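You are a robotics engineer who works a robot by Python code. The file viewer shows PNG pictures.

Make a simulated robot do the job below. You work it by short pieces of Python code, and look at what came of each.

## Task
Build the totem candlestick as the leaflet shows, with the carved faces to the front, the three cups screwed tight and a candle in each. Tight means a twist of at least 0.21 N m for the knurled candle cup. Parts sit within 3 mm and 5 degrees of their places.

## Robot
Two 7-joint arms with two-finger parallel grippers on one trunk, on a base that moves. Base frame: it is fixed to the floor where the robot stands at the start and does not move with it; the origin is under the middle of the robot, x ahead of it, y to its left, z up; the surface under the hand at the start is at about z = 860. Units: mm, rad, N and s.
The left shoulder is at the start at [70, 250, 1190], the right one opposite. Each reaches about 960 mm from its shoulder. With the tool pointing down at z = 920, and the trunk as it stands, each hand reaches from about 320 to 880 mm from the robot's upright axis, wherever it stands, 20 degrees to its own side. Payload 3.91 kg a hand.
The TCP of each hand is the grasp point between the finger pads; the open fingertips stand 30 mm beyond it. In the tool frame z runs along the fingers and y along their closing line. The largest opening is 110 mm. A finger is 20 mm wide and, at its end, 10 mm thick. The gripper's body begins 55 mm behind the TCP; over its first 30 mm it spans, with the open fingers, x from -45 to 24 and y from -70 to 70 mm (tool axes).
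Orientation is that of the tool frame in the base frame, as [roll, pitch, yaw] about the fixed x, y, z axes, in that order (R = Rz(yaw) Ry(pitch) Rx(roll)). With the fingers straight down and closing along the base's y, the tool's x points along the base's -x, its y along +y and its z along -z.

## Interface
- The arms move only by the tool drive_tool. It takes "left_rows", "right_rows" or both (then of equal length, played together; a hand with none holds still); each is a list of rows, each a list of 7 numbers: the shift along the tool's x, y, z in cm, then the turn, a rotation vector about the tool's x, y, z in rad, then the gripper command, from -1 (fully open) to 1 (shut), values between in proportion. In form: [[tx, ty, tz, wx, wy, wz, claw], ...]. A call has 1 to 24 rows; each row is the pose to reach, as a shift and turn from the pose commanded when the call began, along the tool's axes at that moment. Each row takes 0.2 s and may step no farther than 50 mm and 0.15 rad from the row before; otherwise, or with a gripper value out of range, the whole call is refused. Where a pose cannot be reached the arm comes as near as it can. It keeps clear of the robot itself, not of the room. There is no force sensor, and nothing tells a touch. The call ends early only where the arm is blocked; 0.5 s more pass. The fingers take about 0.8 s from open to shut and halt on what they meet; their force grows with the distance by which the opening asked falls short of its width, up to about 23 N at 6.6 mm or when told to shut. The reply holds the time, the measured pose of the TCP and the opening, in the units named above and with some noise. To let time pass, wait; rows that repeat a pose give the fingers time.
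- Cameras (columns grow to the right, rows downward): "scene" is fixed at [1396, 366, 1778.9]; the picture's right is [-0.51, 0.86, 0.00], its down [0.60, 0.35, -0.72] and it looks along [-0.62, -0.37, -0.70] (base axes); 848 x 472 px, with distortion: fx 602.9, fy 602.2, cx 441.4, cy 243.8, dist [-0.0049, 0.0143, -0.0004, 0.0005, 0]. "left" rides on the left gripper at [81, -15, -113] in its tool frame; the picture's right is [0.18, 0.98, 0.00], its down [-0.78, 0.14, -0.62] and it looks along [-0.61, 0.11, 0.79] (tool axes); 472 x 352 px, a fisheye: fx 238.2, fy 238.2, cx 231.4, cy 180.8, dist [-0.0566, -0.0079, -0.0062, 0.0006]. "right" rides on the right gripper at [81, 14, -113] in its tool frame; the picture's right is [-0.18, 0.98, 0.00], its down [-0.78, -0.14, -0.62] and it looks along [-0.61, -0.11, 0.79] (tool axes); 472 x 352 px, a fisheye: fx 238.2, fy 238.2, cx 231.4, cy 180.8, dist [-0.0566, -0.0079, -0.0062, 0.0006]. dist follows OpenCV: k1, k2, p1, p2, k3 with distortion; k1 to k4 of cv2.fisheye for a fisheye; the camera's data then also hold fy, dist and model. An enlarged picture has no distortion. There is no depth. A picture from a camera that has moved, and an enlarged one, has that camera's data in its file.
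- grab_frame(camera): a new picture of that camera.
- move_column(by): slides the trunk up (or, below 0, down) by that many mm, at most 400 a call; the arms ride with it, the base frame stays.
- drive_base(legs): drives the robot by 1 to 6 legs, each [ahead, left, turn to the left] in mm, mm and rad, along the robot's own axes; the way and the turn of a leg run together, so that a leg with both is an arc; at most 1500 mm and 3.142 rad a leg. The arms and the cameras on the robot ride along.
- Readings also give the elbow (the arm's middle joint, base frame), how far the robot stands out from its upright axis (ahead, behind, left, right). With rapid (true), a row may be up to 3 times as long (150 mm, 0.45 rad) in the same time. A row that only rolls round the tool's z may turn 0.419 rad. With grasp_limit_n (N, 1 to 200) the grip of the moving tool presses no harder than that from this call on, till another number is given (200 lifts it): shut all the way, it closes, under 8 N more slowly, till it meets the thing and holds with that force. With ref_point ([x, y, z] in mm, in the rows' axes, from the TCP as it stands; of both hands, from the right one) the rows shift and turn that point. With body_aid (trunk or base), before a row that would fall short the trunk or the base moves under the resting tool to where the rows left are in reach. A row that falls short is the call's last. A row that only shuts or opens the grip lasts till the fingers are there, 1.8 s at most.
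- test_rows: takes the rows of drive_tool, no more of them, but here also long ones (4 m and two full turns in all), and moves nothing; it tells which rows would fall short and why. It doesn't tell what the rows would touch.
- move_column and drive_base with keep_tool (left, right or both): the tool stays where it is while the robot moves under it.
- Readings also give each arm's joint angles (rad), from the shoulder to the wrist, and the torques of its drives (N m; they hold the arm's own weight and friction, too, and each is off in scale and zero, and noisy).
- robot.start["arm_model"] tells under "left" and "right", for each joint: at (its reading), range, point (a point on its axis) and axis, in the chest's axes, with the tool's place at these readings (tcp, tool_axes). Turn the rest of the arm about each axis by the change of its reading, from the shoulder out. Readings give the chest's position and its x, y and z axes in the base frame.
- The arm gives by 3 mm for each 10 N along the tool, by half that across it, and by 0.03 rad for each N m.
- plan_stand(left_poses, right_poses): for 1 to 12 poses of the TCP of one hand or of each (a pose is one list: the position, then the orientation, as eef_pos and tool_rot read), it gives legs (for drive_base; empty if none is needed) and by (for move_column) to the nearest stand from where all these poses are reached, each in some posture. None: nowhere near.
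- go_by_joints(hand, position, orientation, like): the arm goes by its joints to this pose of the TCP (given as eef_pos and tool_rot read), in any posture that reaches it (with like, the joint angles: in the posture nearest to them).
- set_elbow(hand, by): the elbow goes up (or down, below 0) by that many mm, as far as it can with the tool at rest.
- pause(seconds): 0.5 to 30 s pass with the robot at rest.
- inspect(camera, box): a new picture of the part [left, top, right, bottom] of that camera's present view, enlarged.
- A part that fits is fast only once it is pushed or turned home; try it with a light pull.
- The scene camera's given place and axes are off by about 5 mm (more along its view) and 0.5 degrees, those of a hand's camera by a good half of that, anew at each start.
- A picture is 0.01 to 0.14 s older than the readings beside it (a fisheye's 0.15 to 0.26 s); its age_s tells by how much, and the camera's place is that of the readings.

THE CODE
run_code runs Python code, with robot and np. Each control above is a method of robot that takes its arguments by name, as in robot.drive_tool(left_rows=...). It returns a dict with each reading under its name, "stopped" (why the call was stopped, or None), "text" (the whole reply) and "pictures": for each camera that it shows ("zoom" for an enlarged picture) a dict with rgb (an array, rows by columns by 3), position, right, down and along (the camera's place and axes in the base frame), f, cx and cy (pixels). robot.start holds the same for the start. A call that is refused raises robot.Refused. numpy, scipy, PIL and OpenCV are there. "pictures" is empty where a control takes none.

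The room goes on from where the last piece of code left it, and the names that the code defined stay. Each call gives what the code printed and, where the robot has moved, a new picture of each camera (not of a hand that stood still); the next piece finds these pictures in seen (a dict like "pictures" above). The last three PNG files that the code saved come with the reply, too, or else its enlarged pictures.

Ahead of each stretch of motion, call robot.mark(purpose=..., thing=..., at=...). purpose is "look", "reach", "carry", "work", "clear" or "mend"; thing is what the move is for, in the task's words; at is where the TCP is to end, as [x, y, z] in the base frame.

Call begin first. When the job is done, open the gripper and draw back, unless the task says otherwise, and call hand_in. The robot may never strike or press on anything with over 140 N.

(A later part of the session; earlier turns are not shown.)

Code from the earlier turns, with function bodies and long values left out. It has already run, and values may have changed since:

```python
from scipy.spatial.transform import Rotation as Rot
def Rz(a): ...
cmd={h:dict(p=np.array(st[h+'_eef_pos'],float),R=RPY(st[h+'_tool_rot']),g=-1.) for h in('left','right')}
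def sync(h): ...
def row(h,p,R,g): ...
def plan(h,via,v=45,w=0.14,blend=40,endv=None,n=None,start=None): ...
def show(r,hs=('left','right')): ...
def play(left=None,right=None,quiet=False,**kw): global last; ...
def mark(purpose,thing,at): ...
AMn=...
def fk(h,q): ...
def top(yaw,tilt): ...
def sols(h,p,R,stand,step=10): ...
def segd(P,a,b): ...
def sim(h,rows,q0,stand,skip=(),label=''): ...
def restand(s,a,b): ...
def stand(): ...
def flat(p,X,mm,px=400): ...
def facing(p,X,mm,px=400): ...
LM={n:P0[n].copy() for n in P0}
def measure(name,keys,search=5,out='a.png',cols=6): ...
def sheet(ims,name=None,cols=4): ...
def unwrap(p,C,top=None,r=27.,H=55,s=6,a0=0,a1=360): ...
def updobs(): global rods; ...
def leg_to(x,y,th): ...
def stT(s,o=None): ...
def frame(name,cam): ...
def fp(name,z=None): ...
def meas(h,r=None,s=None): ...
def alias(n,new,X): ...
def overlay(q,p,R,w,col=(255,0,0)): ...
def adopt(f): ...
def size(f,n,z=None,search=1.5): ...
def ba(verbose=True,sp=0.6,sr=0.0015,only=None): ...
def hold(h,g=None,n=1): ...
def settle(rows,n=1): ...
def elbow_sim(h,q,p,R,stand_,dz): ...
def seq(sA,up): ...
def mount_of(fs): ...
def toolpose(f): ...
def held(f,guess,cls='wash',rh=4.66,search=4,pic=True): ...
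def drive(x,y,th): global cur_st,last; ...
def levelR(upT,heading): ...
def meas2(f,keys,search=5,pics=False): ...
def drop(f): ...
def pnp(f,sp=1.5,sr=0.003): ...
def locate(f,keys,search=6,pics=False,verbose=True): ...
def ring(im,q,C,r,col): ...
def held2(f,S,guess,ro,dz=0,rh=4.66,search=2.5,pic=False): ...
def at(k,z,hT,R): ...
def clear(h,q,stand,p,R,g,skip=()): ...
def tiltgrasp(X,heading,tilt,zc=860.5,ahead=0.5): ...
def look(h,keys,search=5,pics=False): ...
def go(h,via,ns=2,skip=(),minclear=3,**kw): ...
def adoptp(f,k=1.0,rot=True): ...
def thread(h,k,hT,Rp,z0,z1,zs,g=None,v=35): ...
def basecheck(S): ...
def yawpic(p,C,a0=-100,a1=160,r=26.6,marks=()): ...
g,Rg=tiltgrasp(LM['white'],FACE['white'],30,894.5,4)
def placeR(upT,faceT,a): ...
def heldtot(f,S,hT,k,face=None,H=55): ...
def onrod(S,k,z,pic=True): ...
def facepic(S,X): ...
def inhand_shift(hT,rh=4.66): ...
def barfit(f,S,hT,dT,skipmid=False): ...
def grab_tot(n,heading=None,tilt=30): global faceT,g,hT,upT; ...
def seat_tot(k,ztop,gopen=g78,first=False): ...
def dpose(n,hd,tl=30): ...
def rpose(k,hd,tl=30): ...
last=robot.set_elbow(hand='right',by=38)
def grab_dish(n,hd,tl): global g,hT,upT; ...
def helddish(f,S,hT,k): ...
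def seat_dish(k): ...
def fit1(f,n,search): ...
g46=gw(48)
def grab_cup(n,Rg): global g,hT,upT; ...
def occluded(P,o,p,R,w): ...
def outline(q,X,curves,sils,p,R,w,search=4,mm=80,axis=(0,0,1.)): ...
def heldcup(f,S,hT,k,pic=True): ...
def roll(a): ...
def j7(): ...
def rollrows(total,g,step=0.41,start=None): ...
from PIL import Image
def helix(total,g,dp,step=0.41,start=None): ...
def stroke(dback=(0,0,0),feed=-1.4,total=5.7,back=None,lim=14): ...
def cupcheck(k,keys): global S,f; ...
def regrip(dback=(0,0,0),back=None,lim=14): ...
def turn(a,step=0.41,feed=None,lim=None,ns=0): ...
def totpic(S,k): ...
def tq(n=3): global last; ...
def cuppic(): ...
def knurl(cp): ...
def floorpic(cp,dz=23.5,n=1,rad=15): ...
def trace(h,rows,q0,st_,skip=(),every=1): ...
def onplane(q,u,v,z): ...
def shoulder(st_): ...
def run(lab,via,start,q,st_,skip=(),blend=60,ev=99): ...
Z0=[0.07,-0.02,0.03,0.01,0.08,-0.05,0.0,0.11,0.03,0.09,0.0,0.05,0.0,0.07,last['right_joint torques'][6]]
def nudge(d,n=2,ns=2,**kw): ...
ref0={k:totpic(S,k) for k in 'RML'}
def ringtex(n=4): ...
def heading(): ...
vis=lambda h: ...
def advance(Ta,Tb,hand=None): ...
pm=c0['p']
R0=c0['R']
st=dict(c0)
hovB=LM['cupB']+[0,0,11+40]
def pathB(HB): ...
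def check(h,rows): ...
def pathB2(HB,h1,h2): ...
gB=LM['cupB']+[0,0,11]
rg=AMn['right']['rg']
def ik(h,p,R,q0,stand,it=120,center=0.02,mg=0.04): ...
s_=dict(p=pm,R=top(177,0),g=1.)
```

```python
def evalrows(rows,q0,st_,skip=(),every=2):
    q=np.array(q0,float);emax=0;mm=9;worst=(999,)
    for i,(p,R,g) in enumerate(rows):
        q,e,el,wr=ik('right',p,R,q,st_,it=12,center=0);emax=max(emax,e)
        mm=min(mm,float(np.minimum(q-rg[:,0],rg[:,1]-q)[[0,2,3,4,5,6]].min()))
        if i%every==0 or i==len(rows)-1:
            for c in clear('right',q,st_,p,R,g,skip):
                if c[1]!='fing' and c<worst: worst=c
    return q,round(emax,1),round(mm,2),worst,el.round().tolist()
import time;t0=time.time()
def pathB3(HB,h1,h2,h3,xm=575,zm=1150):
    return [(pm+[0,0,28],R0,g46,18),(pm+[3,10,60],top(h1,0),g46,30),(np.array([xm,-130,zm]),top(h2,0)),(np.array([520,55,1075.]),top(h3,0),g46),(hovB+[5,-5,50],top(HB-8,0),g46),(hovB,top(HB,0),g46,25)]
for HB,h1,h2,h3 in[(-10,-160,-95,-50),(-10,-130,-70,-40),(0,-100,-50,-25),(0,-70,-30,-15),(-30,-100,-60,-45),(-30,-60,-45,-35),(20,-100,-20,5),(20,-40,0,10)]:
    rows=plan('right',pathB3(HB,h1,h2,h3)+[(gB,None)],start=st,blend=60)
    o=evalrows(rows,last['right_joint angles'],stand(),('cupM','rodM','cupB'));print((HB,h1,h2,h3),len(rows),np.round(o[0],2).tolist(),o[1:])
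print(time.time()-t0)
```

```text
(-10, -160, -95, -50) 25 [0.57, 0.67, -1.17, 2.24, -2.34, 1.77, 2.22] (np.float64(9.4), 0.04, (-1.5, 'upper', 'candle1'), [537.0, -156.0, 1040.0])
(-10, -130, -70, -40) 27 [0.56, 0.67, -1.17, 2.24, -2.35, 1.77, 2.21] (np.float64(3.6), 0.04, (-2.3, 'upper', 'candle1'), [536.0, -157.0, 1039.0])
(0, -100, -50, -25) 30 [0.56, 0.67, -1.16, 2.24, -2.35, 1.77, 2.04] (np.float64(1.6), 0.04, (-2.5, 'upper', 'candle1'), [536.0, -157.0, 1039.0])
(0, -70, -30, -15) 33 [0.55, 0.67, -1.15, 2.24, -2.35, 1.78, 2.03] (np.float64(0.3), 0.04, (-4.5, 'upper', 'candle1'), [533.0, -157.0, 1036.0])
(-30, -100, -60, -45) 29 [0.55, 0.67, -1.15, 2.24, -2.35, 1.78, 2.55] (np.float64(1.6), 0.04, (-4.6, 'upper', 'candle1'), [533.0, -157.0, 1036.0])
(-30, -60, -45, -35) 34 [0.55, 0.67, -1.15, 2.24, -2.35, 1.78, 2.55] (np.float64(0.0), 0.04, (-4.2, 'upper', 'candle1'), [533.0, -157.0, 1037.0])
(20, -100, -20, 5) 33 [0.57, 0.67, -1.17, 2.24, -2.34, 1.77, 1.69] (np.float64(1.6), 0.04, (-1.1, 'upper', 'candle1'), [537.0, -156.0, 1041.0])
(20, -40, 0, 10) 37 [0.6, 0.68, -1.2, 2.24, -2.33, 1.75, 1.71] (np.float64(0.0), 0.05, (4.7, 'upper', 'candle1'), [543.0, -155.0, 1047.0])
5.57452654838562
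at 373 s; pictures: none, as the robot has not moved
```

```python
hovL=LM['tipL']+[0,0,37+11+9]
for dz in(120,185):
    sA=stand();sU=(sA[0],sA[1],sA[2],sA[3]+dz);sU_=dict(p=pm+[0,0,dz],R=R0,g=g46)
    for HB,h2,h3 in[(-20,-110,-60),(10,-100,-45),(30,-80,-25)]:
        via=[(np.array([560,-150,1120+dz*0.5]),top(h2,0),g46),(np.array([490,60,1075.]),top(h3,0),g46),(hovB+[5,-5,50],top(HB-8,0),g46),(hovB,top(HB,0),g46,25),(gB,None)]
        rows=plan('right',via,start=sU_,blend=60)
        o=evalrows(rows,last['right_joint angles'],sU,('cupB',));print(dz,(HB,h2,h3),len(rows),np.round(o[0],2).tolist(),o[1:])
        HL=200
        via=[(hovB+[0,0,30],top(HB+3,0),1.),(np.array([480,70,1070.]),top(HB+(HL-HB)*.3,0)),(np.array([540,-130,1115.]),top(HB+(HL-HB)*.65,0)),(hovL+[3,10,25],top(HL-5,0)),(hovL,top(HL,0),1.,20)]
        rows=plan('right',via,start=dict(p=gB,R=top(HB,0),g=1.),blend=60)
        o=evalrows(rows,o[0],sU,('cupB',));print('     toL',len(rows),np.round(o[0],2).tolist(),o[1:])
```

```text
120 (-20, -110, -60) 23 [-1.11, 2.54, 0.28, 2.35, -2.24, 0.45, 2.96] (np.float64(238.5), 0.04, (169.2, 'cam', 'leaflet'), [622.0, -65.0, 1560.0])
     toL 30 [-0.27, 2.22, -1.22, 2.24, -2.82, 0.04, -1.31] (np.float64(219.9), 0.04, (36.9, 'body', 'cupM'), [512.0, -303.0, 1646.0])
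120 (10, -100, -45) 26 [-1.11, 2.53, 0.15, 2.38, -2.82, 0.37, 2.96] (np.float64(275.1), 0.04, (158.1, 'cam', 'leaflet'), [624.0, -72.0, 1558.0])
     toL 27 [-0.27, 2.22, -1.22, 2.24, -2.82, 0.04, -1.31] (np.float64(260.2), 0.04, (36.9, 'body', 'cupM'), [512.0, -303.0, 1646.0])
120 (30, -80, -25) 29 [-1.11, 2.53, 0.3, 2.33, -2.09, 0.45, 1.93] (np.float64(237.3), 0.04, (144.7, 'cam', 'leaflet'), [623.0, -70.0, 1559.0])
     toL 24 [-0.27, 2.22, -1.22, 2.24, -2.82, 0.04, -1.31] (np.float64(217.9), 0.04, (36.9, 'body', 'cupM'), [512.0, -303.0, 1646.0])
185 (-20, -110, -60) 23 [-1.11, 2.53, 0.24, 2.34, -2.28, 0.43, 2.96] (np.float64(293.0), 0.04, (169.2, 'cam', 'leaflet'), [623.0, -71.0, 1624.0])
     toL 30 [-0.35, 2.03, -1.14, 2.14, -2.82, 0.14, -1.33] (np.float64(277.9), 0.04, (36.9, 'body', 'cupM'), [532.0, -333.0, 1645.0])
185 (10, -100, -45) 26 [-1.11, 2.53, 0.14, 2.38, -2.82, 0.4, 2.96] (np.float64(325.0), 0.04, (158.1, 'cam', 'leaflet'), [624.0, -73.0, 1623.0])
     toL 27 [-0.35, 2.03, -1.14, 2.14, -2.82, 0.14, -1.33] (np.float64(309.9), 0.04, (36.9, 'body', 'cupM'), [532.0, -333.0, 1645.0])
185 (30, -80, -25) 29 [-1.11, 2.53, 0.16, 2.38, -2.82, 0.36, 2.96] (np.float64(392.8), 0.04, (144.9, 'cam', 'leaflet'), [624.0, -72.0, 1623.0])
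     toL 24 [-0.35, 2.03, -1.14, 2.14, -2.82, 0.14, -1.33] (np.float64(377.5), 0.04, (36.9, 'body', 'cupM'), [532.0, -333.0, 1645.0])
at 373 s; pictures: none, as the robot has not moved
```

```python
sA=stand()
for dz in(130,185):
  for un in(2.45,3.27,4.1):
    rows0=plan('right',[(pm+[0,0,30],R0,g46,18)],start=st);s_=dict(p=rows0[-1][0],R=R0,g=g46)
    rows0+=helix(-un,g46,[0,0,0],start=s_);o0=evalrows(rows0,last['right_joint angles'],sA,('cupM','rodM'))
    h0_=-176.5+np.degrees(un)
    sU=(sA[0],sA[1],sA[2],sA[3]+dz);sU_=dict(p=rows0[-1][0]+[0,0,dz],R=rows0[-1][1],g=g46)
    HB=max(h0_+60,60)
    via=[(np.array([560,-150,1120+dz*0.5]),top(h0_+(HB-h0_)*.35,0),g46),(np.array([490,60,1075.]),top(h0_+(HB-h0_)*.7,0),g46),(hovB+[5,-5,50],top(HB-4,0),g46),(hovB,top(HB,0),g46,25),(gB,None)]
    rows=plan('right',via,start=sU_,blend=60)
    o=evalrows(rows,o0[0],sU,('cupB',));print(dz,un,round(h0_),HB,np.round(o0[0],2).tolist(),len(rows),np.round(o[0],2).tolist(),o[1:])
    HL=195
    via=[(hovB+[0,0,30],top(HB+3,0),1.),(np.array([480,70,1070.]),top(HB+(HL-HB)*.3,0)),(np.array([540,-130,1115.]),top(HB+(HL-HB)*.65,0)),(hovL+[3,10,25],top(HL-5,0)),(hovL,top(HL,0),1.,20)]
    rows=plan('right',via,start=dict(p=gB,R=top(HB,0),g=1.),blend=60)
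    o=evalrows(rows,o[0],sU,('cupB',));print('     toL',len(rows),np.round(o[0],2).tolist(),o[1:])
```

```text
130 2.45 -36 60 [0.94, 2.49, -1.42, 2.05, -1.22, 1.14, 0.87] 19 [0.63, 0.67, -1.5, 1.97, -2.45, 1.39, 1.02] (np.float64(0.0), 0.09, (126.1, 'fore', 'leaflet'), [546.0, -147.0, 1178.0])
     toL 20 [0.74, 2.13, -1.75, 2.22, -1.8, 0.61, -2.52] (np.float64(0.0), 0.1, (36.2, 'body', 'cupM'), [372.0, -451.0, 1582.0])
130 3.27 11 70.8571990077792 [1.05, 2.48, -1.42, 2.05, -1.29, 1.24, 0.09] 19 [0.71, 0.67, -1.59, 1.97, -2.42, 1.35, 0.88] (np.float64(0.0), 0.09, (117.8, 'fore', 'leaflet'), [560.0, -136.0, 1193.0])
     toL 19 [0.86, 2.15, -1.81, 2.22, -1.81, 0.68, -2.55] (np.float64(0.0), 0.1, (36.2, 'body', 'cupM'), [354.0, -462.0, 1566.0])
130 4.1 58 118.4126960036375 [1.15, 2.47, -1.43, 2.05, -1.34, 1.31, -0.72] 19 [0.8, 0.67, -1.7, 1.97, -2.39, 1.3, 0.11] (np.float64(0.0), 0.09, (108.9, 'fore', 'leaflet'), [574.0, -122.0, 1210.0])
     toL 16 [0.98, 2.16, -1.87, 2.22, -1.82, 0.75, -2.57] (np.float64(0.0), 0.1, (36.2, 'body', 'cupM'), [337.0, -472.0, 1550.0])
185 2.45 -36 60 [0.94, 2.49, -1.42, 2.05, -1.22, 1.14, 0.87] 20 [0.63, 0.63, -1.59, 1.83, -2.48, 1.26, 1.02] (np.float64(0.0), 0.13, (142.5, 'fore', 'leaflet'), [540.0, -135.0, 1225.0])
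     toL 20 [0.73, 1.99, -1.85, 2.14, -1.97, 0.53, -2.36] (np.float64(0.0), 0.19, (36.2, 'body', 'cupM'), [412.0, -447.0, 1600.0])
185 3.27 11 70.8571990077792 [1.05, 2.48, -1.42, 2.05, -1.29, 1.24, 0.09] 20 [0.7, 0.63, -1.68, 1.83, -2.45, 1.23, 0.89] (np.float64(0.0), 0.13, (135.6, 'fore', 'leaflet'), [553.0, -123.0, 1238.0])
     toL 19 [0.86, 2.01, -1.92, 2.14, -1.96, 0.58, -2.41] (np.float64(0.0), 0.19, (36.2, 'body', 'cupM'), [397.0, -457.0, 1589.0])
185 4.1 58 118.4126960036375 [1.15, 2.47, -1.43, 2.05, -1.34, 1.31, -0.72] 20 [0.78, 0.62, -1.78, 1.83, -2.42, 1.18, 0.11] (np.float64(0.0), 0.13, (130.6, 'fore', 'leaflet'), [566.0, -107.0, 1253.0])
     toL 16 [0.97, 2.03, -1.99, 2.14, -1.95, 0.63, -2.44] (np.float64(0.0), 0.19, (36.2, 'body', 'cupM'), [381.0, -465.0, 1579.0])
at 373 s; pictures: none, as the robot has not moved
```

```python
def fkw(q,st_):
    x,y,th,z=st_;C=Rz(th);o=np.array([x,y,z])+C@[4,0,0];t,Rt,P,A=fk('right',q);return C@t+o,C@Rt,C@P[3]+o
def jtrace(qa,qb,st_,g_,skip=(),n=12):
    qa=np.array(qa,float);qb=np.array(qb,float);pa=fkw(qa,st_)[0];pb=fkw(qb,st_)[0]
    for s in np.linspace(0,1,n+1):
        q=qa+(qb-qa)*s;p,R,el=fkw(q,st_);print(round(s,2),p.round().tolist(),'tilt',round(np.degrees(np.arccos(-R[2,2]))),'dev',round(float(segd(p[None],pa,pb)[0])),'elb',el.round().tolist(),sorted(clear('right',q,st_,p,R,g_,skip))[:2])
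rows0=plan('right',[(pm+[0,0,28],R0,g46,18),(pm+[0,10,75],top(-165,0),g46,30)],start=st);o0=evalrows(rows0,last['right_joint angles'],sA,('cupM','rodM'));qa=o0[0]
HB=70;pB=LM['cupB']+[0,0,11+70]
ss=[x for x in sols('right',pB,top(HB,0),sA,3)[0] if x[1][5]>0 and x[1][2]<0 and x[1][4]<0]
xb=min(ss,key=lambda x:abs(x[2][2]-1320));qb=xb[1];print(np.round(qb,2),xb[2])
jtrace(qa,qb,sA,g46)
rows=plan('right',[(gB,top(HB,0),g46,20)],start=dict(p=pB,R=top(HB,0),g=g46));o=evalrows(rows,qb,sA,('cupB',));print(np.round(o[0],2).tolist(),o[1:])
# lift, base turn, on to the left rod
sC=(sA[0],sA[1],14.,sA[3])
rows=plan('right',[(gB+[0,0,25],top(HB,0),1.,20),(np.array([440,130,1060.]),top(HB+45,0))],start=dict(p=gB,R=top(HB,0),g=1.));o=evalrows(rows,o[0],sA,('cupB',));print(np.round(o[0],2).tolist(),o[1:])
s_=restand(dict(p=rows[-1][0],R=rows[-1][1],g=1.),sA,sC);print(s_['p'],sorted(clear('right',o[0],sC,s_['p'],s_['R'],1.,('cupB',)))[:3])
HL=208
rows=plan('right',[(np.array([510,-180,1115.]),top(HB+45-27+70,0)),(hovL+[0,10,25],top(HL-5,0)),(hovL,top(HL,0),1.,20)],start=s_,blend=60);o=evalrows(rows,o[0],sC,('cupB',));print(len(rows),np.round(o[0],2).tolist(),o[1:])
```

```text
[ 1.6  0.6 -2.1  2.3 -1.9  1.2  1.3] [ 642.1  -43.  1318.7]
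0.0 [573.0, -388.0, 1194.0] tilt 2 dev 0 elb [250.0, -413.0, 1557.0] [(53.2, 'fing', 'cupM'), (79.0, 'fing', 'dishM')]
0.08 [574.0, -348.0, 1127.0] tilt 8 dev 52 elb [290.0, -442.0, 1509.0] [(5.6, 'fing', 'cupM'), (8.6, 'fing', 'dishM')]
0.17 [573.0, -296.0, 1071.0] tilt 14 dev 91 elb [333.0, -459.0, 1460.0] [(18.6, 'fing', 'dishL'), (31.3, 'fing', 'dishM')]
0.25 [567.0, -236.0, 1026.0] tilt 19 dev 116 elb [379.0, -461.0, 1412.0] [(32.4, 'fing', 'dishL'), (36.6, 'cam', 'cupM')]
0.33 [557.0, -173.0, 994.0] tilt 22 dev 129 elb [426.0, -451.0, 1368.0] [(12.7, 'fing', 'candle1'), (15.7, 'fing', 'candle2')]
0.42 [543.0, -110.0, 972.0] tilt 23 dev 131 elb [473.0, -427.0, 1331.0] [(26.5, 'body', 'candle2'), (29.3, 'fing', 'candle1')]
0.5 [525.0, -50.0, 959.0] tilt 24 dev 123 elb [518.0, -392.0, 1301.0] [(24.5, 'body', 'leaflet'), (44.4, 'cam', 'candle2')]
0.58 [504.0, 5.0, 954.0] tilt 22 dev 109 elb [558.0, -347.0, 1280.0] [(41.6, 'cam', 'leaflet'), (80.1, 'cam', 'candle2')]
0.67 [480.0, 54.0, 955.0] tilt 20 dev 89 elb [593.0, -293.0, 1269.0] [(25.4, 'cam', 'leaflet'), (107.9, 'fing', 'cupB')]
0.75 [455.0, 96.0, 959.0] tilt 16 dev 67 elb [620.0, -234.0, 1269.0] [(63.7, 'fing', 'cupB'), (71.4, 'cam', 'leaflet')]
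0.83 [430.0, 129.0, 965.0] tilt 12 dev 43 elb [638.0, -171.0, 1277.0] [(42.9, 'fing', 'cupB'), (101.9, 'fore', 'leaflet')]
0.92 [405.0, 156.0, 972.0] tilt 6 dev 21 elb [646.0, -107.0, 1295.0] [(46.1, 'fing', 'cupB'), (112.8, 'fore', 'leaflet')]
code158:6: RuntimeWarning: invalid value encountered in arccos
  q=qa+(qb-qa)*s;p,R,el=fkw(q,st_);print(round(s,2),p.round().tolist(),'tilt',round(np.degrees(np.arccos(-R[2,2]))),'dev',round(float(segd(p[None],pa,pb)[0])),'elb',el.round().tolist(),sorted(clear('right',q,st_,p,R,g_,skip))[:2])
Traceback (most recent call last):
  File "code158", line 11, in <module>
    jtrace(qa,qb,sA,g46)
    ~~~~~~^^^^^^^^^^^^^^
  File "code158", line 6, in jtrace
    q=qa+(qb-qa)*s;p,R,el=fkw(q,st_);print(round(s,2),p.round().tolist(),'tilt',round(np.degrees(np.arccos(-R[2,2]))),'dev',round(float(segd(p[None],pa,pb)[0])),'elb',el.round().tolist(),sorted(clear('right',q,st_,p,R,g_,skip))[:2])
                                                                                ~~~~~^^^^^^^^^^^^^^^^^^^^^^^^^^^^^^^^
ValueError: cannot convert float NaN to integer
at 373 s; pictures: none, as the robot has not moved
```

```python
un=2.86
rows0=plan('right',[(pm+[0,0,32],R0,g46,18)],start=st);s_=dict(p=rows0[-1][0],R=R0,g=g46)
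rows0+=helix(-un,g46,[0,0,0],start=s_);h0_=-176.5+np.degrees(un);s_=dict(p=rows0[-1][0],R=rows0[-1][1],g=g46)
HB=80
for W in([500,50,1090],[470,110,1070]):
    W=np.array(W,float)
    rows1=plan('right',[(pm+[8,60,55],top(h0_+12,0),g46),(np.array([575,-140,1145.]),top(h0_+45,0),g46),(W,top(HB-15,0),g46)],start=s_,blend=60)
    o=evalrows(rows0+rows1,last['right_joint angles'],sA,('cupM','rodM'));print(len(rows0),len(rows1),np.round(o[0],2).tolist(),o[1:])
    for up_ in(120,200):
        qe=elbow_sim('right',o[0],W,top(HB-15,0),sA,up_)
        rows2=plan('right',[(hovB+[5,-5,50],top(HB-3,0),g46),(hovB,top(HB,0),g46,25),(gB,None)],start=dict(p=W,R=top(HB-15,0),g=g46),blend=60)
        o2=evalrows(rows2,qe,sA,('cupB',));print('   up',up_,np.round(qe,2).tolist(),np.round(o2[0],2).tolist(),o2[1:])
        sC=(sA[0],sA[1],14.,sA[3])
        rows=plan('right',[(gB+[0,0,25],top(HB,0),1.,20),(np.array([440,130,1060.]),top(HB+45,0))],start=dict(p=gB,R=top(HB,0),g=1.));o3=evalrows(rows,o2[0],sA,('cupB',))
        s3=restand(dict(p=rows[-1][0],R=rows[-1][1],g=1.),sA,sC);print('      lift',o3[1:],s3['p'],sorted(clear('right',o3[0],sC,s3['p'],s3['R'],1.,('cupB',)))[:2])
        HL=208
        rows=plan('right',[(np.array([510,-180,1115.]),top(HB+45-27+70,0)),(hovL+[0,10,25],top(HL-5,0)),(hovL,top(HL,0),1.,20)],start=s3,blend=60);o4=evalrows(rows,o3[0],sC,('cupB',));print('      toL',len(rows),np.round(o4[0],2).tolist(),o4[1:])
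```

```text
10 12 [0.82, 1.25, -0.85, 2.46, -1.71, 1.73, 0.7] (np.float64(11.7), 0.04, (86.4, 'upper', 'dishM'), [576.0, -308.0, 1223.0])
   up 120 [1.83, 1.3, -1.96, 2.46, -1.64, 1.43, 0.73] [1.41, 0.62, -2.1, 2.24, -2.09, 1.18, 1.07] (np.float64(0.0), 0.05, (73.9, 'upper', 'leaflet'), [638.0, -48.0, 1247.0])
      lift (np.float64(0.0), 0.08, (79.1, 'upper', 'leaflet'), [636.0, -160.0, 1371.0]) [ 434.7  -65.4 1060. ] [(109.3, 'fing', 'candle0'), (127.3, 'fing', 'candle1')]
      toL 16 [2.06, 1.61, -2.15, 2.21, -1.64, 1.51, -2.77] (np.float64(0.0), 0.08, (37.2, 'body', 'cupM'), [262.0, -567.0, 1301.0])
   up 200 [2.35, 1.16, -2.56, 2.46, -1.58, 1.19, 0.74] [1.68, 0.44, -2.41, 2.24, -2.05, 0.9, 1.25] (np.float64(0.0), 0.03, (154.6, 'fore', 'leaflet'), [626.0, 25.0, 1334.0])
      lift (np.float64(0.0), 0.04, (160.6, 'fore', 'leaflet'), [603.0, -101.0, 1490.0]) [ 434.7  -65.4 1060. ] [(109.3, 'fing', 'candle0'), (127.3, 'fing', 'candle1')]
      toL 16 [2.45, 1.62, -2.53, 2.21, -1.65, 1.53, -2.78] (np.float64(0.0), 0.04, (37.2, 'body', 'cupM'), [261.0, -567.0, 1291.0])
10 14 [0.9, 1.01, -1.0, 2.42, -1.81, 1.81, 0.86] (np.float64(11.7), 0.04, (90.8, 'upper', 'dishM'), [602.0, -226.0, 1178.0])
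   up 120 [1.48, 1.09, -1.65, 2.42, -1.72, 1.5, 0.92] [1.2, 0.7, -1.86, 2.24, -2.14, 1.35, 0.97] (np.float64(0.0), 0.09, (44.8, 'upper', 'leaflet'), [627.0, -88.0, 1189.0])
      lift (np.float64(0.0), 0.08, (47.1, 'upper', 'leaflet'), [638.0, -178.0, 1305.0]) [ 434.7  -65.4 1060. ] [(109.3, 'fing', 'candle0'), (127.3, 'fing', 'candle1')]
      toL 16 [1.69, 1.6, -1.8, 2.21, -1.63, 1.49, -2.77] (np.float64(0.0), 0.08, (37.2, 'body', 'cupM'), [262.0, -567.0, 1306.0])
   up 200 [1.9, 1.02, -2.12, 2.42, -1.66, 1.26, 0.95] [1.51, 0.57, -2.22, 2.24, -2.07, 1.09, 1.13] (np.float64(0.0), 0.09, (101.7, 'upper', 'leaflet'), [638.0, -25.0, 1278.0])
      lift (np.float64(0.0), 0.08, (107.6, 'fore', 'leaflet'), [630.0, -145.0, 1410.0]) [ 434.7  -65.4 1060. ] [(109.3, 'fing', 'candle0'), (127.3, 'fing', 'candle1')]
      toL 16 [2.28, 1.61, -2.37, 2.21, -1.64, 1.52, -2.78] (np.float64(0.0), 0.08, (37.2, 'body', 'cupM'), [261.0, -567.0, 1296.0])
at 373 s; pictures: none, as the robot has not moved
```

```python
W=np.array([480,115,1070.])
rows1=plan('right',[(pm+[10,60,58],top(h0_+12,0),g46),(np.array([585,-140,1145.]),top(h0_+40,0),g46),(np.array([550,10,1100.]),top(h0_+60,0),g46),(W,top(HB-15,0),g46)],start=s_,blend=60)
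o=evalrows(rows0+rows1,last['right_joint angles'],sA,('cupM','rodM'),1);print(len(rows0),len(rows1),np.round(o[0],2).tolist(),o[1:])
q=sim('right',rows0+rows1,last['right_joint angles'],sA,('cupM','rodM'))
t=check('right',rows0+rows1);print(t)
if 'every row' in t and o[3][0]>60:
    mark('clear','candle cup (middle rod)',rows0[-1][0])
    r=play(right=[(pm,R0,g46)]+rows0)
    mark('reach','candle cup (near one)',gB)
    o=evalrows(rows1,last['right_joint angles'],stand(),(),1);print(o[1:],check('right',rows1))
    if o[3][0]>60: r=play(right=rows1)
```

```text
10 14 [0.85, 0.99, -0.93, 2.39, -1.82, 1.85, 0.82] (np.float64(11.7), 0.04, (79.5, 'upper', 'dishM'), [597.0, -223.0, 1164.0])
 rows 24 err 11.7 margin (0.02, 2) q [0.85, 0.99, -0.93, 2.39, -1.82, 1.85, 0.82] elb [ 597. -223. 1164.] [(17.7, 'fing', 'dishM'), (31.7, 'fing', 'yellow'), (66.5, 'fing', 'cupR')]
every row is in reach
right p [ 564.1 -395.6 1148.7] err [ 0.8 -2.  -7. ] rot err deg [  -0.3    0.1 -164. ] w 47.9 q [0.41, 2.56, -1.42, 2.06, -0.78, 0.73, 3.01] elb [305.8, -364.1, 1606.3]
t 374.5 stopped None
(np.float64(245.3), 0.11, (65.6, 'upper', 'cupM'), [595.0, -222.0, 1159.0]) right hand would fall short: row 10, 11, 12, 13, 14 (row 10: the arm is stretched; short by 19.0 mm and 0.035 rad; no clear posture reaches the last pose from here; it does with the base 0.0 mm ahead and -300.0 to the left; with body_aid the robot looks for a place from which the rows are in reach)
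right p [ 672.5 -746.2 1099.7] err [ 192.5 -861.2   29.7] rot err deg [ -0.2   0.  173.6] w 47.9 q [1.46, 1.74, -2.25, 0.11, -0.78, 1.51, 1.17] elb [465.0, -437.0, 1302.5]
t 377.6 stopped None
at 378 s; pictures: scene, right
```

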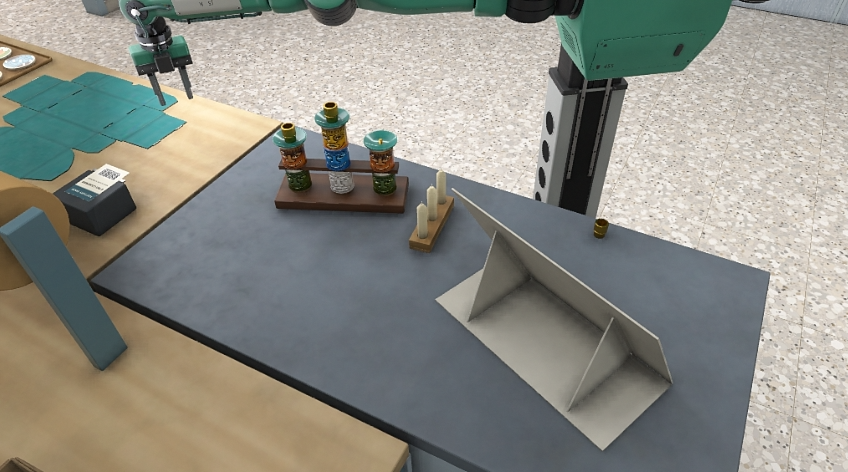

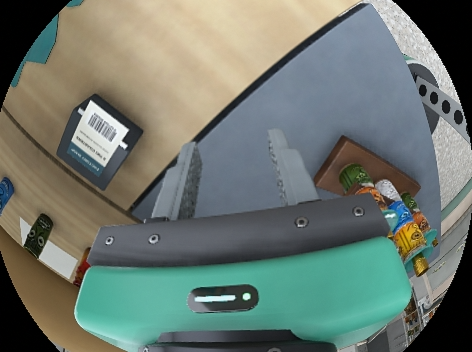

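```python
print(last['text'][:400])
_play0=play
def play(left=None,right=None,quiet=False,**kw):
    global last
    P={h:list(x) for h,x in(('left',left),('right',right)) if x}
    n=max(len(x) for x in P.values())
    for h in P: P[h]+= [P[h][-1]]*(n-len(P[h]))
    k=int(np.ceil(n/24));sz=int(np.ceil(n/k))
    for i in range(0,n,sz):
        a={h+'_rows':[[float(x) for x in row(h,*q)] for q in P[h][i:i+sz]] for h in P}
        r=robot.drive_tool(**a,**kw);last=r;bad=bool(r['stopped']) or 'short' in r['text']
        for h in P:
            q=P[h][i:i+sz][-1];cmd[h]=dict(p=np.array(q[0],float),R=q[1],g=q[2]);p,R=meas(h)
            if np.linalg.norm(p-q[0])>20 or np.linalg.norm(Rot.from_matrix(R.T@q[1]).as_rotvec())>0.08: bad=True
        if bad:
            for h in P: sync(h)
            raise RuntimeError('move ended early: '+r['text'])
    if not quiet: show(r,tuple(P))
    return r
sync('right')
frame('Sx','scene');basecheck('Sx')
Image.fromarray(np.vstack([ref0['M'],totpic('Sx','M')])).save('a.png')
print(cmd['right']['p'],heading())
hz=heading()
for HB,hs in[(80,(-140,-70,-10,45)),(40,(-150,-90,-40,10)),(10,(-150,-100,-60,-20))]:
    via=[(np.array([640,-560,1175.]),top(hs[0],0),g46),(np.array([610,-200,1175.]),top(hs[1],0),g46),(np.array([550,10,1110.]),top(hs[2],0),g46),(W,top(hs[3],0),g46),(hovB+[5,-5,50],top(HB-6,0),g46),(hovB,top(HB,0),g46,25),(gB,None)]
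    rows=plan('right',via,blend=70);o=evalrows(rows,last['right_joint angles'],stand(),('cupB',),1);print(HB,len(rows),np.round(o[0],2).tolist(),o[1:],check('right',rows))
q=trace('right',rows,last['right_joint angles'],stand(),('cupB',),3)
```

```text
time: 377.6
left_eef_pos: [236.7, 556.0, 1317.7]
left_tool_rot: [3.138, 0.649, -2.763]
left_gripper_width: 110.1
left_joint angles: [1.682, 1.166, -1.147, 2.302, -1.66, 1.489, -2.325]
left_joint torques: [12.35, -1.72, 6.7, -3.29, -0.45, -0.28, 0.11]
left_elbow: [-183.2, 666.8, 1337.5]
right_eef_pos: [672.5, -746.2, 1099.7]
right_tool_rot: [-3.139, 0.001, -2.119]
right_gripper_width: 47.9
right_jo
tips [('R', False, [1.25, 1.79]), ('M', False, [1.72, 1.66]), ('L', True, [0.01, -0.25])]
[ 672.5 -746.2 1099.7] -121.40975678822146
80 35 [-1.11, 2.53, 0.49, 2.39, -1.93, 0.64, 1.04] (np.float64(133.0), 0.04, (178.2, 'body', 'cupM'), [622.0, -67.0, 1440.0]) every row is in reach
40 32 [-1.11, 2.53, 0.49, 2.39, -1.93, 0.64, 1.74] (np.float64(133.0), 0.04, (116.6, 'cam', 'leaflet'), [622.0, -67.0, 1440.0]) every row is in reach
10 30 [-1.11, 2.53, 0.49, 2.39, -1.93, 0.64, 2.26] (np.float64(133.0), 0.04, (144.6, 'cam', 'leaflet'), [622.0, -67.0, 1440.0]) every row is in reach
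0 [669.0, -726.0, 1108.0] elb [427.0, -452.0, 1358.0] [1.02, 1.89, -1.9, 0.49, -0.72, 1.36, 1.36] [(207.6, 'body', 'cupR'), (214.2, 'fore', 'cupM')]
3 [648.0, -606.0, 1156.0] elb [350.0, -439.0, 1490.0] [0.67, 2.24, -1.57, 1.25, -0.76, 1.13, 2.02] [(179.9, 'body', 'cupM'), (350.6, 'upper', 'candle0')]
6 [633.0, -478.0, 1175.0] elb [322.0, -406.0, 1552.0] [0.54, 2.41, -1.4, 1.68, -0.81, 1.0, 2.24] [(405.6, 'body', 'leaflet')]
9 [622.0, -347.0, 1175.0] elb [321.0, -384.0, 1578.0] [0.47, 2.46, -1.2, 1.98, -0.9, 0.92, 2.27] [(292.9, 'body', 'leaflet')]
12 [609.0, -217.0, 1172.0] elb [355.0, -363.0, 1588.0] [0.35, 2.43, -0.91, 2.2, -0.99, 0.89, 2.36] [(184.9, 'body', 'leaflet')]
15 [579.0, -93.0, 1142.0] elb [432.0, -331.0, 1575.0] [0.11, 2.32, -0.53, 2.35, -1.16, 0.83, 2.47] [(233.4, 'cam', 'cupM'), (233.4, 'cam', 'dishM')]
18 [543.0, 14.0, 1108.0] elb [522.0, -255.0, 1551.0] [-0.34, 2.29, -0.02, 2.4, -1.33, 0.8, 2.55] [(302.0, 'cam', 'dishM'), (310.2, 'cam', 'cupM')]
21 [502.0, 81.0, 1083.0] elb [561.0, -162.0, 1546.0] [-0.63, 2.43, 0.27, 2.41, -1.43, 0.73, 2.46] [(301.5, 'body', 'dishL'), (314.1, 'body', 'brownB')]
24 [441.0, 139.0, 1039.0] elb [607.0, -78.0, 1479.0] [-0.99, 2.53, 0.61, 2.4, -1.66, 0.83, 2.47] [(176.3, 'cam', 'leaflet'), (265.8, 'body', 'candle0')]
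27 [385.0, 174.0, 964.0] elb [622.0, -65.0, 1442.0] [-1.11, 2.53, 0.62, 2.41, -1.83, 0.76, 2.28] [(287.3, 'body', 'candle0'), (295.5, 'body', 'candle1')]
29 [384.0, 176.0, 908.0] elb [622.0, -67.0, 1440.0] [-1.11, 2.53, 0.49, 2.39, -1.93, 0.64, 2.26] [(171.4, 'cam', 'leaflet'), (283.3, 'fore', 'candle0')]
at 378 s; pictures: scene, a.png
```

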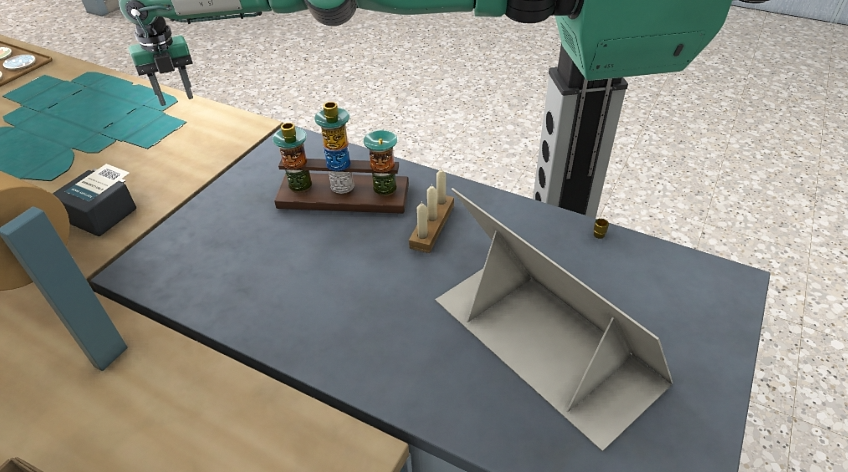

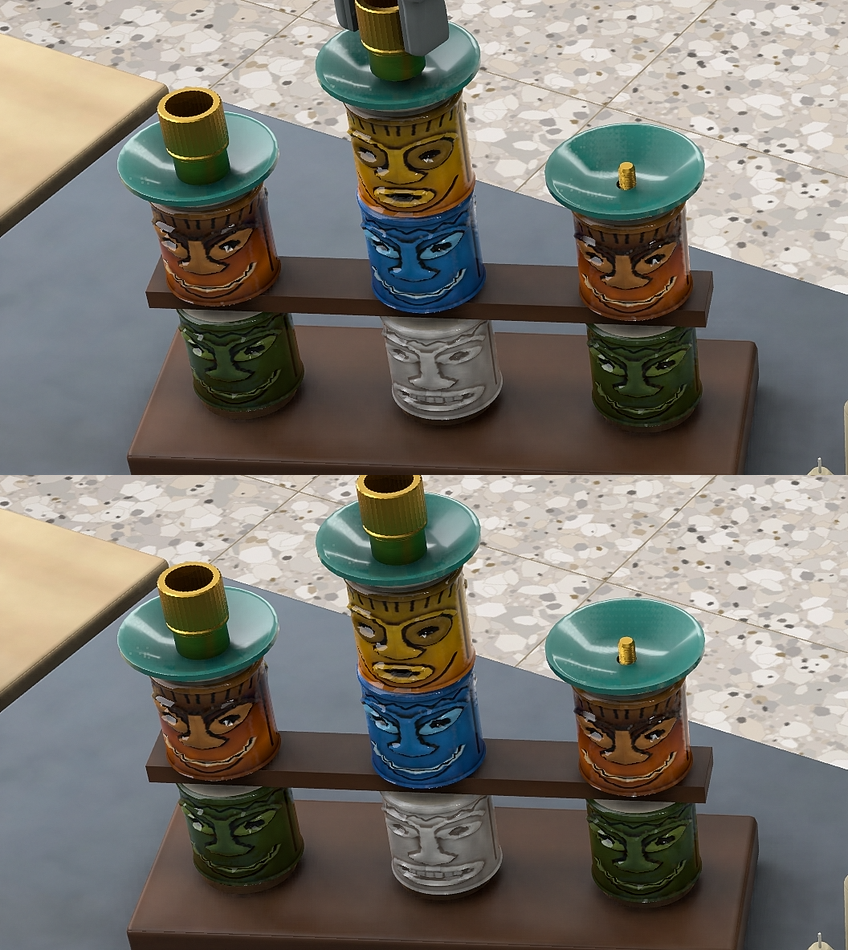

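```python
def swivel(q,p,R,st_,dz):
    """follow the self-motion until the elbow has moved by dz"""
    q=np.array(q,float);q,e,el0,wr=ik('right',p,R,q,st_,it=12,center=0);el=el0
    for k in range(400):
        t,Rt,P,A=fk('right',q);J=np.vstack([np.cross(A,t-P).T/300,A.T]);nv=np.linalg.svd(J)[2][-1]
        if (fk('right',q+1e-3*nv)[2][3][2]-P[3][2])*dz<0: nv=-nv
        q2=q+0.02*nv
        if np.minimum(q2-rg[:,0],rg[:,1]-q2).min()<0.1 and np.minimum(q2-rg[:,0],rg[:,1]-q2).min()<np.minimum(q-rg[:,0],rg[:,1]-q).min(): break
        q,e,el,wr=ik('right',p,R,q2,st_,it=3,center=0)
        if abs(el[2]-el0[2])>=abs(dz): break
    return q,el[2]-el0[2]
def evalrows(rows,q0,st_,skip=(),every=2):
    q=np.array(q0,float);emax=0;mm=(9,0);worst=(999,)
    for i,(p,R,g) in enumerate(rows):
        q,e,el,wr=ik('right',p,R,q,st_,it=12,center=0);emax=max(emax,e)
        m=np.minimum(q-rg[:,0],rg[:,1]-q)
        if m.min()<mm[0]: mm=(round(float(m.min()),2),int(m.argmin())+1)
        if i%every==0 or i==len(rows)-1:
            for c in clear('right',q,st_,p,R,g,skip):
                if c[1]!='fing' and c<worst: worst=c
    return q,round(float(emax),1),mm,worst,el.round().tolist()
HB=80;hs=(-105,-50,10,50)
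via=[(np.array([640,-560,1165.]),top(hs[0],0),g46),(np.array([620,-200,1160.]),top(hs[1],0),g46),(np.array([560,10,1100.]),top(hs[2],0),g46),(W+[10,5,-10],top(hs[3],0),g46),(hovB+[8,0,50],top(HB-6,0),g46),(hovB,top(HB,0),g46,25),(gB,None)]
rows=plan('right',via,blend=70);print(len(rows))
for k in(3,8,12,16):
    o=evalrows(rows[:k],last['right_joint angles'],stand(),('cupB',),4);print('k',k,rows[k-1][0].round(),np.round(o[0],2).tolist(),o[1:])
    for dz in(-60,-120,-180,-240):
        qe,d=swivel(o[0],rows[k-1][0],rows[k-1][1],stand(),dz)
        o2=evalrows(rows[k:],qe,stand(),('cupB',),3);print('    ',round(d),np.round(qe,2).tolist(),np.round(o2[0],2).tolist(),o2[1:])
```

```text
32
k 3 [ 655. -644. 1136.] [0.8, 2.15, -1.64, 1.08, -0.82, 1.19, 1.43] (0.0, (0.41, 2), (209.3, 'body', 'cupR'), [360.0, -455.0, 1449.0])
     -60 [1.17, 2.16, -1.58, 1.08, -1.21, 1.38, 1.55] [0.83, 0.72, -1.45, 2.24, -2.24, 1.6, 0.79] (0.0, (0.14, 4), (58.0, 'upper', 'candle2'), [585.0, -135.0, 1098.0])
     -122 [1.48, 2.16, -1.53, 1.08, -1.51, 1.56, 1.59] [1.12, 0.71, -1.77, 2.24, -2.15, 1.41, 0.93] (0.0, (0.14, 4), (45.2, 'upper', 'leaflet'), [621.0, -100.0, 1167.0])
     -180 [1.77, 2.15, -1.49, 1.08, -1.79, 1.74, 1.58] [1.37, 0.65, -2.05, 2.24, -2.1, 1.23, 1.05] (0.0, (0.14, 4), (62.9, 'upper', 'leaflet'), [637.0, -59.0, 1233.0])
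     -236 [2.08, 2.13, -1.45, 1.08, -2.1, 1.91, 1.51] [1.48, 0.59, -2.17, 2.24, -2.07, 1.13, 1.11] (0.0, (0.04, 6), (89.3, 'upper', 'leaflet'), [639.0, -35.0, 1265.0])
k 8 [ 633. -428. 1163.] [0.65, 2.39, -1.34, 1.8, -0.99, 1.04, 1.52] (0.0, (0.18, 2), (209.3, 'body', 'cupR'), [308.0, -424.0, 1531.0])
     -63 [0.94, 2.34, -1.36, 1.8, -1.19, 1.23, 1.63] [0.7, 0.71, -1.32, 2.24, -2.28, 1.68, 0.73] (0.0, (0.14, 4), (30.1, 'upper', 'candle1'), [564.0, -146.0, 1070.0])
     -123 [1.18, 2.31, -1.39, 1.8, -1.34, 1.41, 1.69] [0.9, 0.73, -1.53, 2.24, -2.21, 1.56, 0.83] (0.0, (0.14, 4), (60.6, 'upper', 'leaflet'), [596.0, -127.0, 1115.0])
     -183 [1.41, 2.28, -1.42, 1.8, -1.46, 1.58, 1.72] [1.08, 0.72, -1.73, 2.24, -2.16, 1.44, 0.91] (0.0, (0.14, 4), (47.5, 'upper', 'leaflet'), [617.0, -105.0, 1159.0])
     -242 [1.65, 2.27, -1.47, 1.8, -1.59, 1.74, 1.73] [1.26, 0.68, -1.93, 2.24, -2.12, 1.31, 0.99] (0.0, (0.14, 4), (47.6, 'upper', 'leaflet'), [632.0, -79.0, 1203.0])
k 12 [ 623. -252. 1160.] [0.55, 2.33, -1.03, 2.13, -1.12, 1.01, 1.58] (0.0, (0.17, 2), (192.1, 'body', 'leaflet'), [345.0, -410.0, 1539.0])
     -62 [0.8, 2.24, -1.1, 2.13, -1.26, 1.21, 1.67] [0.65, 0.7, -1.26, 2.24, -2.3, 1.71, 0.7] (0.0, (0.11, 6), (17.1, 'upper', 'candle1'), [555.0, -150.0, 1059.0])
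     -120 [1.05, 2.17, -1.19, 2.13, -1.36, 1.38, 1.71] [0.83, 0.72, -1.46, 2.24, -2.24, 1.6, 0.79] (0.0, (0.14, 4), (59.3, 'upper', 'candle2'), [586.0, -134.0, 1100.0])
     -183 [1.34, 2.12, -1.33, 2.13, -1.44, 1.55, 1.74] [1.04, 0.72, -1.68, 2.24, -2.17, 1.47, 0.89] (0.0, (0.14, 4), (50.7, 'upper', 'leaflet'), [613.0, -111.0, 1148.0])
     -242 [1.64, 2.1, -1.49, 2.13, -1.52, 1.71, 1.76] [1.24, 0.69, -1.91, 2.24, -2.12, 1.33, 0.99] (0.0, (0.14, 4), (46.1, 'upper', 'leaflet'), [631.0, -82.0, 1198.0])
k 16 [ 596. -118. 1136.] [0.38, 2.12, -0.68, 2.3, -1.31, 1.08, 1.55] (0.0, (0.17, 2), (153.7, 'body', 'leaflet'), [428.0, -400.0, 1497.0])
     -61 [0.64, 1.99, -0.81, 2.3, -1.4, 1.26, 1.6] [0.61, 0.68, -1.22, 2.24, -2.32, 1.74, 0.67] (0.0, (0.08, 6), (6.9, 'upper', 'candle1'), [547.0, -153.0, 1049.0])
     -121 [0.99, 1.89, -1.06, 2.3, -1.46, 1.43, 1.62] [0.82, 0.72, -1.45, 2.24, -2.24, 1.61, 0.79] (0.0, (0.14, 4), (57.3, 'upper', 'candle2'), [585.0, -135.0, 1098.0])
     -180 [1.49, 1.84, -1.45, 2.3, -1.52, 1.59, 1.64] [1.15, 0.71, -1.81, 2.24, -2.14, 1.39, 0.95] (0.0, (0.14, 4), (44.0, 'upper', 'leaflet'), [624.0, -95.0, 1176.0])
     -241 [2.06, 1.86, -1.91, 2.3, -1.58, 1.76, 1.64] [1.5, 0.58, -2.2, 2.24, -2.07, 1.1, 1.12] (0.0, (0.14, 4), (97.6, 'upper', 'leaflet'), [639.0, -28.0, 1274.0])
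at 378 s; pictures: none, as the robot has not moved
```

```python
mark('mend','candle cup (near one)',rows[2][0])
r=play(right=rows[:3])
for dz in(-170,-190,-210):
    qe,d=swivel(last['right_joint angles'],cmd['right']['p'],cmd['right']['R'],stand(),dz)
    o2=evalrows(rows[3:],qe,stand(),('cupB',),2);print('    ',round(d),np.round(qe,2).tolist(),np.round(o2[0],2).tolist(),o2[1:])
```

```text
right p [ 654.  -639.  1137.5] err [-0.6  4.6  1.8] rot err deg [-0.2  0.3  0.2] w 47.9 q [0.79, 2.17, -1.63, 1.12, -0.82, 1.18, 1.45] elb [358.1, -456.4, 1456.6]
t 379.1 stopped None
     -172 [1.74, 2.15, -1.51, 1.08, -1.75, 1.7, 1.58] [1.33, 0.65, -2.02, 2.23, -2.11, 1.24, 1.03] (0.0, (0.14, 4), (60.3, 'upper', 'leaflet'), [635.0, -63.0, 1228.0])
     -192 [1.84, 2.15, -1.5, 1.08, -1.85, 1.76, 1.57] [1.42, 0.62, -2.12, 2.23, -2.09, 1.17, 1.08] (0.0, (0.11, 6), (78.0, 'upper', 'leaflet'), [638.0, -45.0, 1252.0])
     -211 [1.95, 2.15, -1.48, 1.08, -1.95, 1.82, 1.55] [1.48, 0.58, -2.2, 2.23, -2.08, 1.11, 1.12] (0.0, (0.04, 6), (96.3, 'upper', 'leaflet'), [638.0, -30.0, 1272.0])
at 379 s; pictures: scene, right
```

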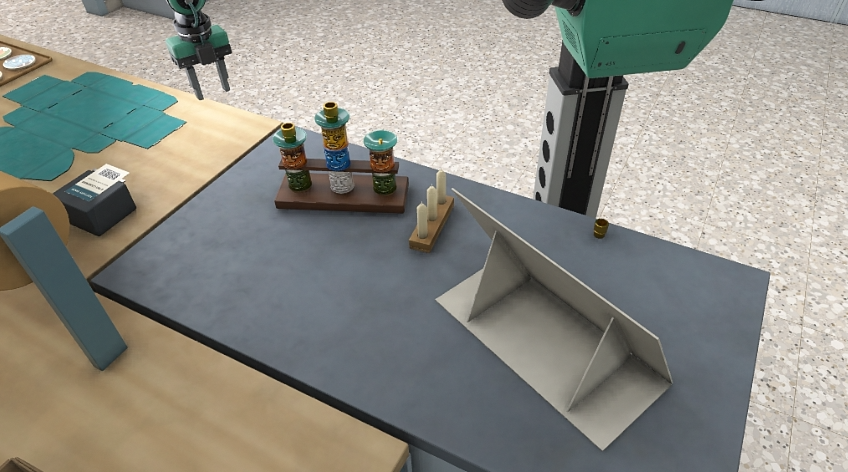

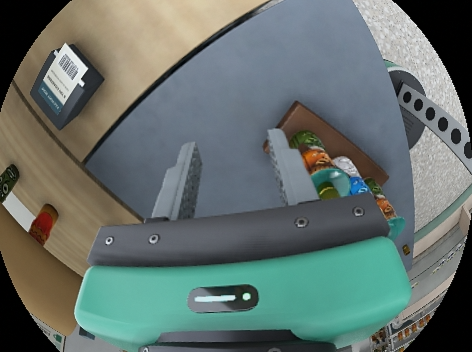

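```python
last=robot.set_elbow(hand='right',by=-188);print(last['right_joint angles'],last['right_elbow'],last['right_eef_pos'],last['stopped'])
sync('right')
rows=plan('right',via[:-1],blend=70)
o2=evalrows(rows+plan('right',[(gB,None)],start=dict(p=rows[-1][0],R=rows[-1][1],g=g46)),last['right_joint angles'],stand(),('cupB',),1);print(len(rows),np.round(o2[0],2).tolist(),o2[1:],check('right',rows))
q=sim('right',rows,last['right_joint angles'],stand())
```

```text
[1.768, 2.164, -1.482, 1.114, -1.782, 1.747, 1.599] [320.7, -493.5, 1268.2] [653.4, -640.6, 1137.2] None
29 [1.36, 0.65, -2.05, 2.24, -2.1, 1.23, 1.05] (0.0, (0.14, 4), (63.0, 'upper', 'leaflet'), [637.0, -59.0, 1233.0]) every row is in reach
 rows 29 err 0.0 margin (0.14, 4) q [1.43, 0.67, -2.01, 2.3, -2.01, 1.27, 1.05] elb [ 641.  -63. 1257.] [(22.7, 'fing', 'cupB'), (29.6, 'fing', 'cupM'), (48.3, 'fing', 'dishM')]
at 381 s; pictures: scene
```

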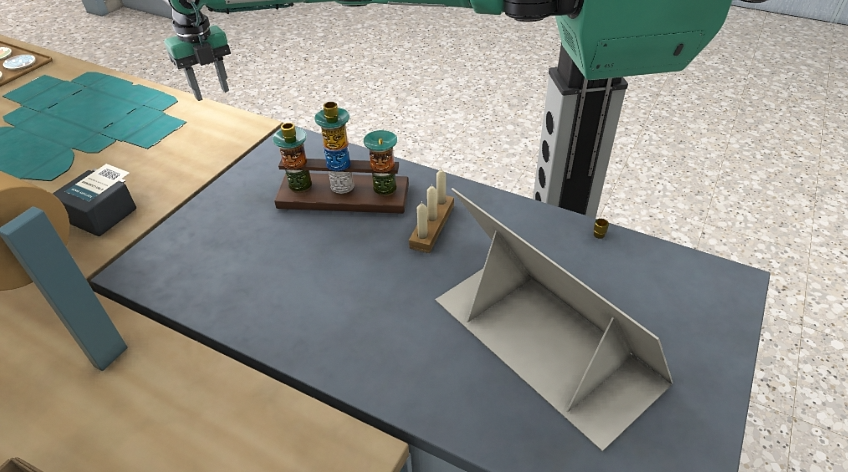

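```python
via[0]=(np.array([650,-540,1175.]),top(hs[0]+5,0),g46);via[1]=(np.array([628,-200,1165.]),top(hs[1],0),g46)
rows=plan('right',via[:-1],blend=70);k=19
o=evalrows(rows[:k],last['right_joint angles'],stand(),('cupB',),1);print(np.round(o[0],2).tolist(),o[1:]);assert o[1]<1 and o[2][0]>0.08
mark('reach','candle cup (near one)',gB)
r=play(right=rows[:k])
o=evalrows(rows[k:]+plan('right',[(gB,None)],start=dict(p=rows[-1][0],R=rows[-1][1],g=g46)),last['right_joint angles'],stand(),('cupB',),1);print(np.round(o[0],2).tolist(),o[1:])
assert o[1]<1 and o[2][0]>0.07 and o[3][0]>40
r=play(right=settle(rows[k:],2))
f,S=look('right',['cupB'],search=8,pics=True)
```

```text
[1.73, 1.43, -1.82, 2.37, -1.62, 1.49, 1.39] (0.0, (0.14, 4), (138.5, 'upper', 'cupM'), [560.0, -346.0, 1316.0])
right p [ 549.6   22.5 1097.3] err [ 0.  -0.3  2.3] rot err deg [-0.1 -0.1 -0.1] w 47.9 q [1.38, 1.43, -1.46, 2.38, -1.65, 1.54, 1.41] elb [562.1, -348.9, 1303.1]
t 386.3 stopped None
[1.11, 0.71, -1.78, 2.23, -2.17, 1.4, 0.93] (0.0, (0.14, 4), (47.8, 'upper', 'leaflet'), [619.0, -101.0, 1171.0])
right p [383.9 175.2 949.5] err [ 0.1 -0.8  1.1] rot err deg [ 0.   0.1 -0.1] w 47.9 q [1.16, 0.72, -1.73, 2.31, -2.09, 1.47, 0.96] elb [627.0, -97.1, 1185.2]
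t 389.4 stopped None
r77 used ['cupB'] missed [] cost 0.2 d [0.8 0.1 0. ] [-0.01, 0.03, 0.01]
r77 pose-cmd [ 1.7 -0.4  1.9] [0.05, 0.06, -0.15]
at 389 s; pictures: scene, right, p096.png
```

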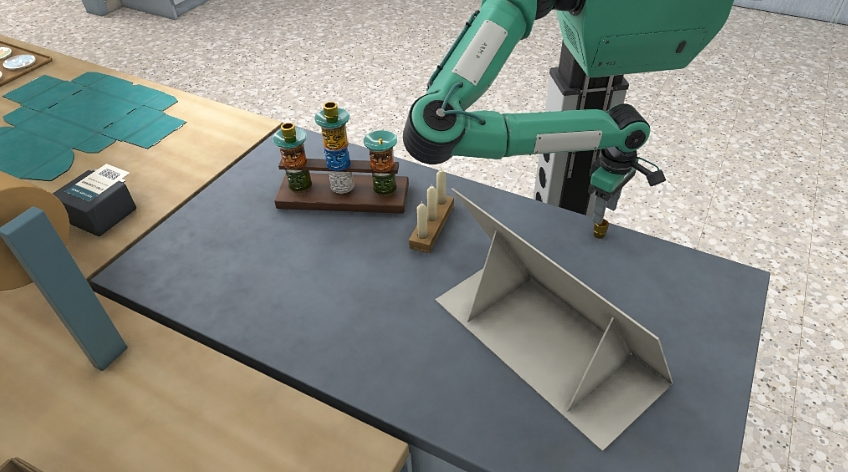

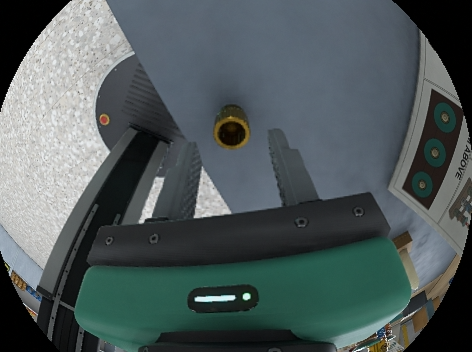

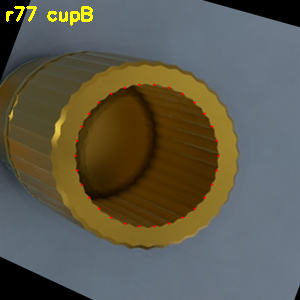

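```python
adoptp(f,0.8);drop(f)
grab_cup('cupB',top(HB,0));Z0.append(last['right_joint torques'][6])
sA=stand()
for th in(14.,):
    sC=(sA[0],sA[1],th,sA[3])
    rowsU=plan('right',[(g+[0,0,25],top(HB,0),1.,20),(np.array([455,135,1065.]),top(HB+50,0))]);o3=evalrows(rowsU,last['right_joint angles'],sA,(),1);print(np.round(o3[0],2).tolist(),o3[1:])
    sU_=dict(p=rowsU[-1][0],R=rowsU[-1][1],g=1.)
    for t_ in np.linspace(sA[2],th,10):
        sx=(sA[0],sA[1],t_,sA[3]);s3=restand(sU_,sA,sx);print(round(t_),s3['p'].round(),sorted(clear('right',o3[0],sx,s3['p'],s3['R'],1.,()))[:2])
    HL=210
    rows=plan('right',[(np.array([510,-180,1115.]),top(HB+50-27+70,0)),(hovL+[0,10,25],top(HL-5,0)),(hovL,top(HL,0),1.,20)],start=s3,blend=60);o4=evalrows(rows,o3[0],sC,(),1);print('      toL',len(rows),np.round(o4[0],2).tolist(),o4[1:])
```

```text
right p [381.6 175.9 907.6] err [-2.2 -0.1 -0.8] rot err deg [-0.6  0.   0.1] w 28.1 q [1.11, 0.7, -1.78, 2.24, -2.17, 1.42, 0.94] elb [621.8, -97.7, 1169.7]
t 391.7 stopped None
cup in hand [ 0.8 -0.3 11. ] 10.88 [  -1.    0. -100.]
[1.49, 0.98, -1.69, 2.4, -1.74, 1.47, -0.13] (0.0, (0.12, 4), (48.6, 'upper', 'leaflet'), [636.0, -186.0, 1294.0])
41 [ 455.  135. 1065.] [(143.3, 'fore', 'leaflet'), (212.6, 'upper', 'cupM')]
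38 [ 459.  113. 1065.] [(153.5, 'fore', 'leaflet'), (188.8, 'upper', 'cupM')]
35 [ 462.   90. 1065.] [(156.9, 'fing', 'leaflet'), (167.4, 'upper', 'cupM')]
32 [ 464.   67. 1065.] [(148.3, 'fing', 'leaflet'), (149.5, 'upper', 'cupM')]
29 [ 465.   45. 1065.] [(135.8, 'upper', 'cupM'), (140.7, 'fing', 'leaflet')]
26 [ 464.   22. 1065.] [(127.7, 'upper', 'cupM'), (134.8, 'fing', 'leaflet')]
23 [ 463.   -1. 1065.] [(124.9, 'upper', 'cupM'), (133.7, 'fing', 'leaflet')]
20 [ 460.  -23. 1065.] [(126.5, 'upper', 'cupM'), (137.9, 'fing', 'leaflet')]
17 [ 456.  -46. 1065.] [(126.4, 'fing', 'candle0'), (133.5, 'upper', 'cupM')]
14 [ 450.  -68. 1065.] [(108.8, 'fing', 'candle0'), (120.0, 'fing', 'candle1')]
      toL 15 [1.58, 1.6, -1.7, 2.21, -1.64, 1.47, -2.81] (0.0, (0.12, 4), (37.2, 'body', 'cupM'), [263.0, -567.0, 1313.0])
at 392 s; pictures: scene, right, 1397_zoom.png
```

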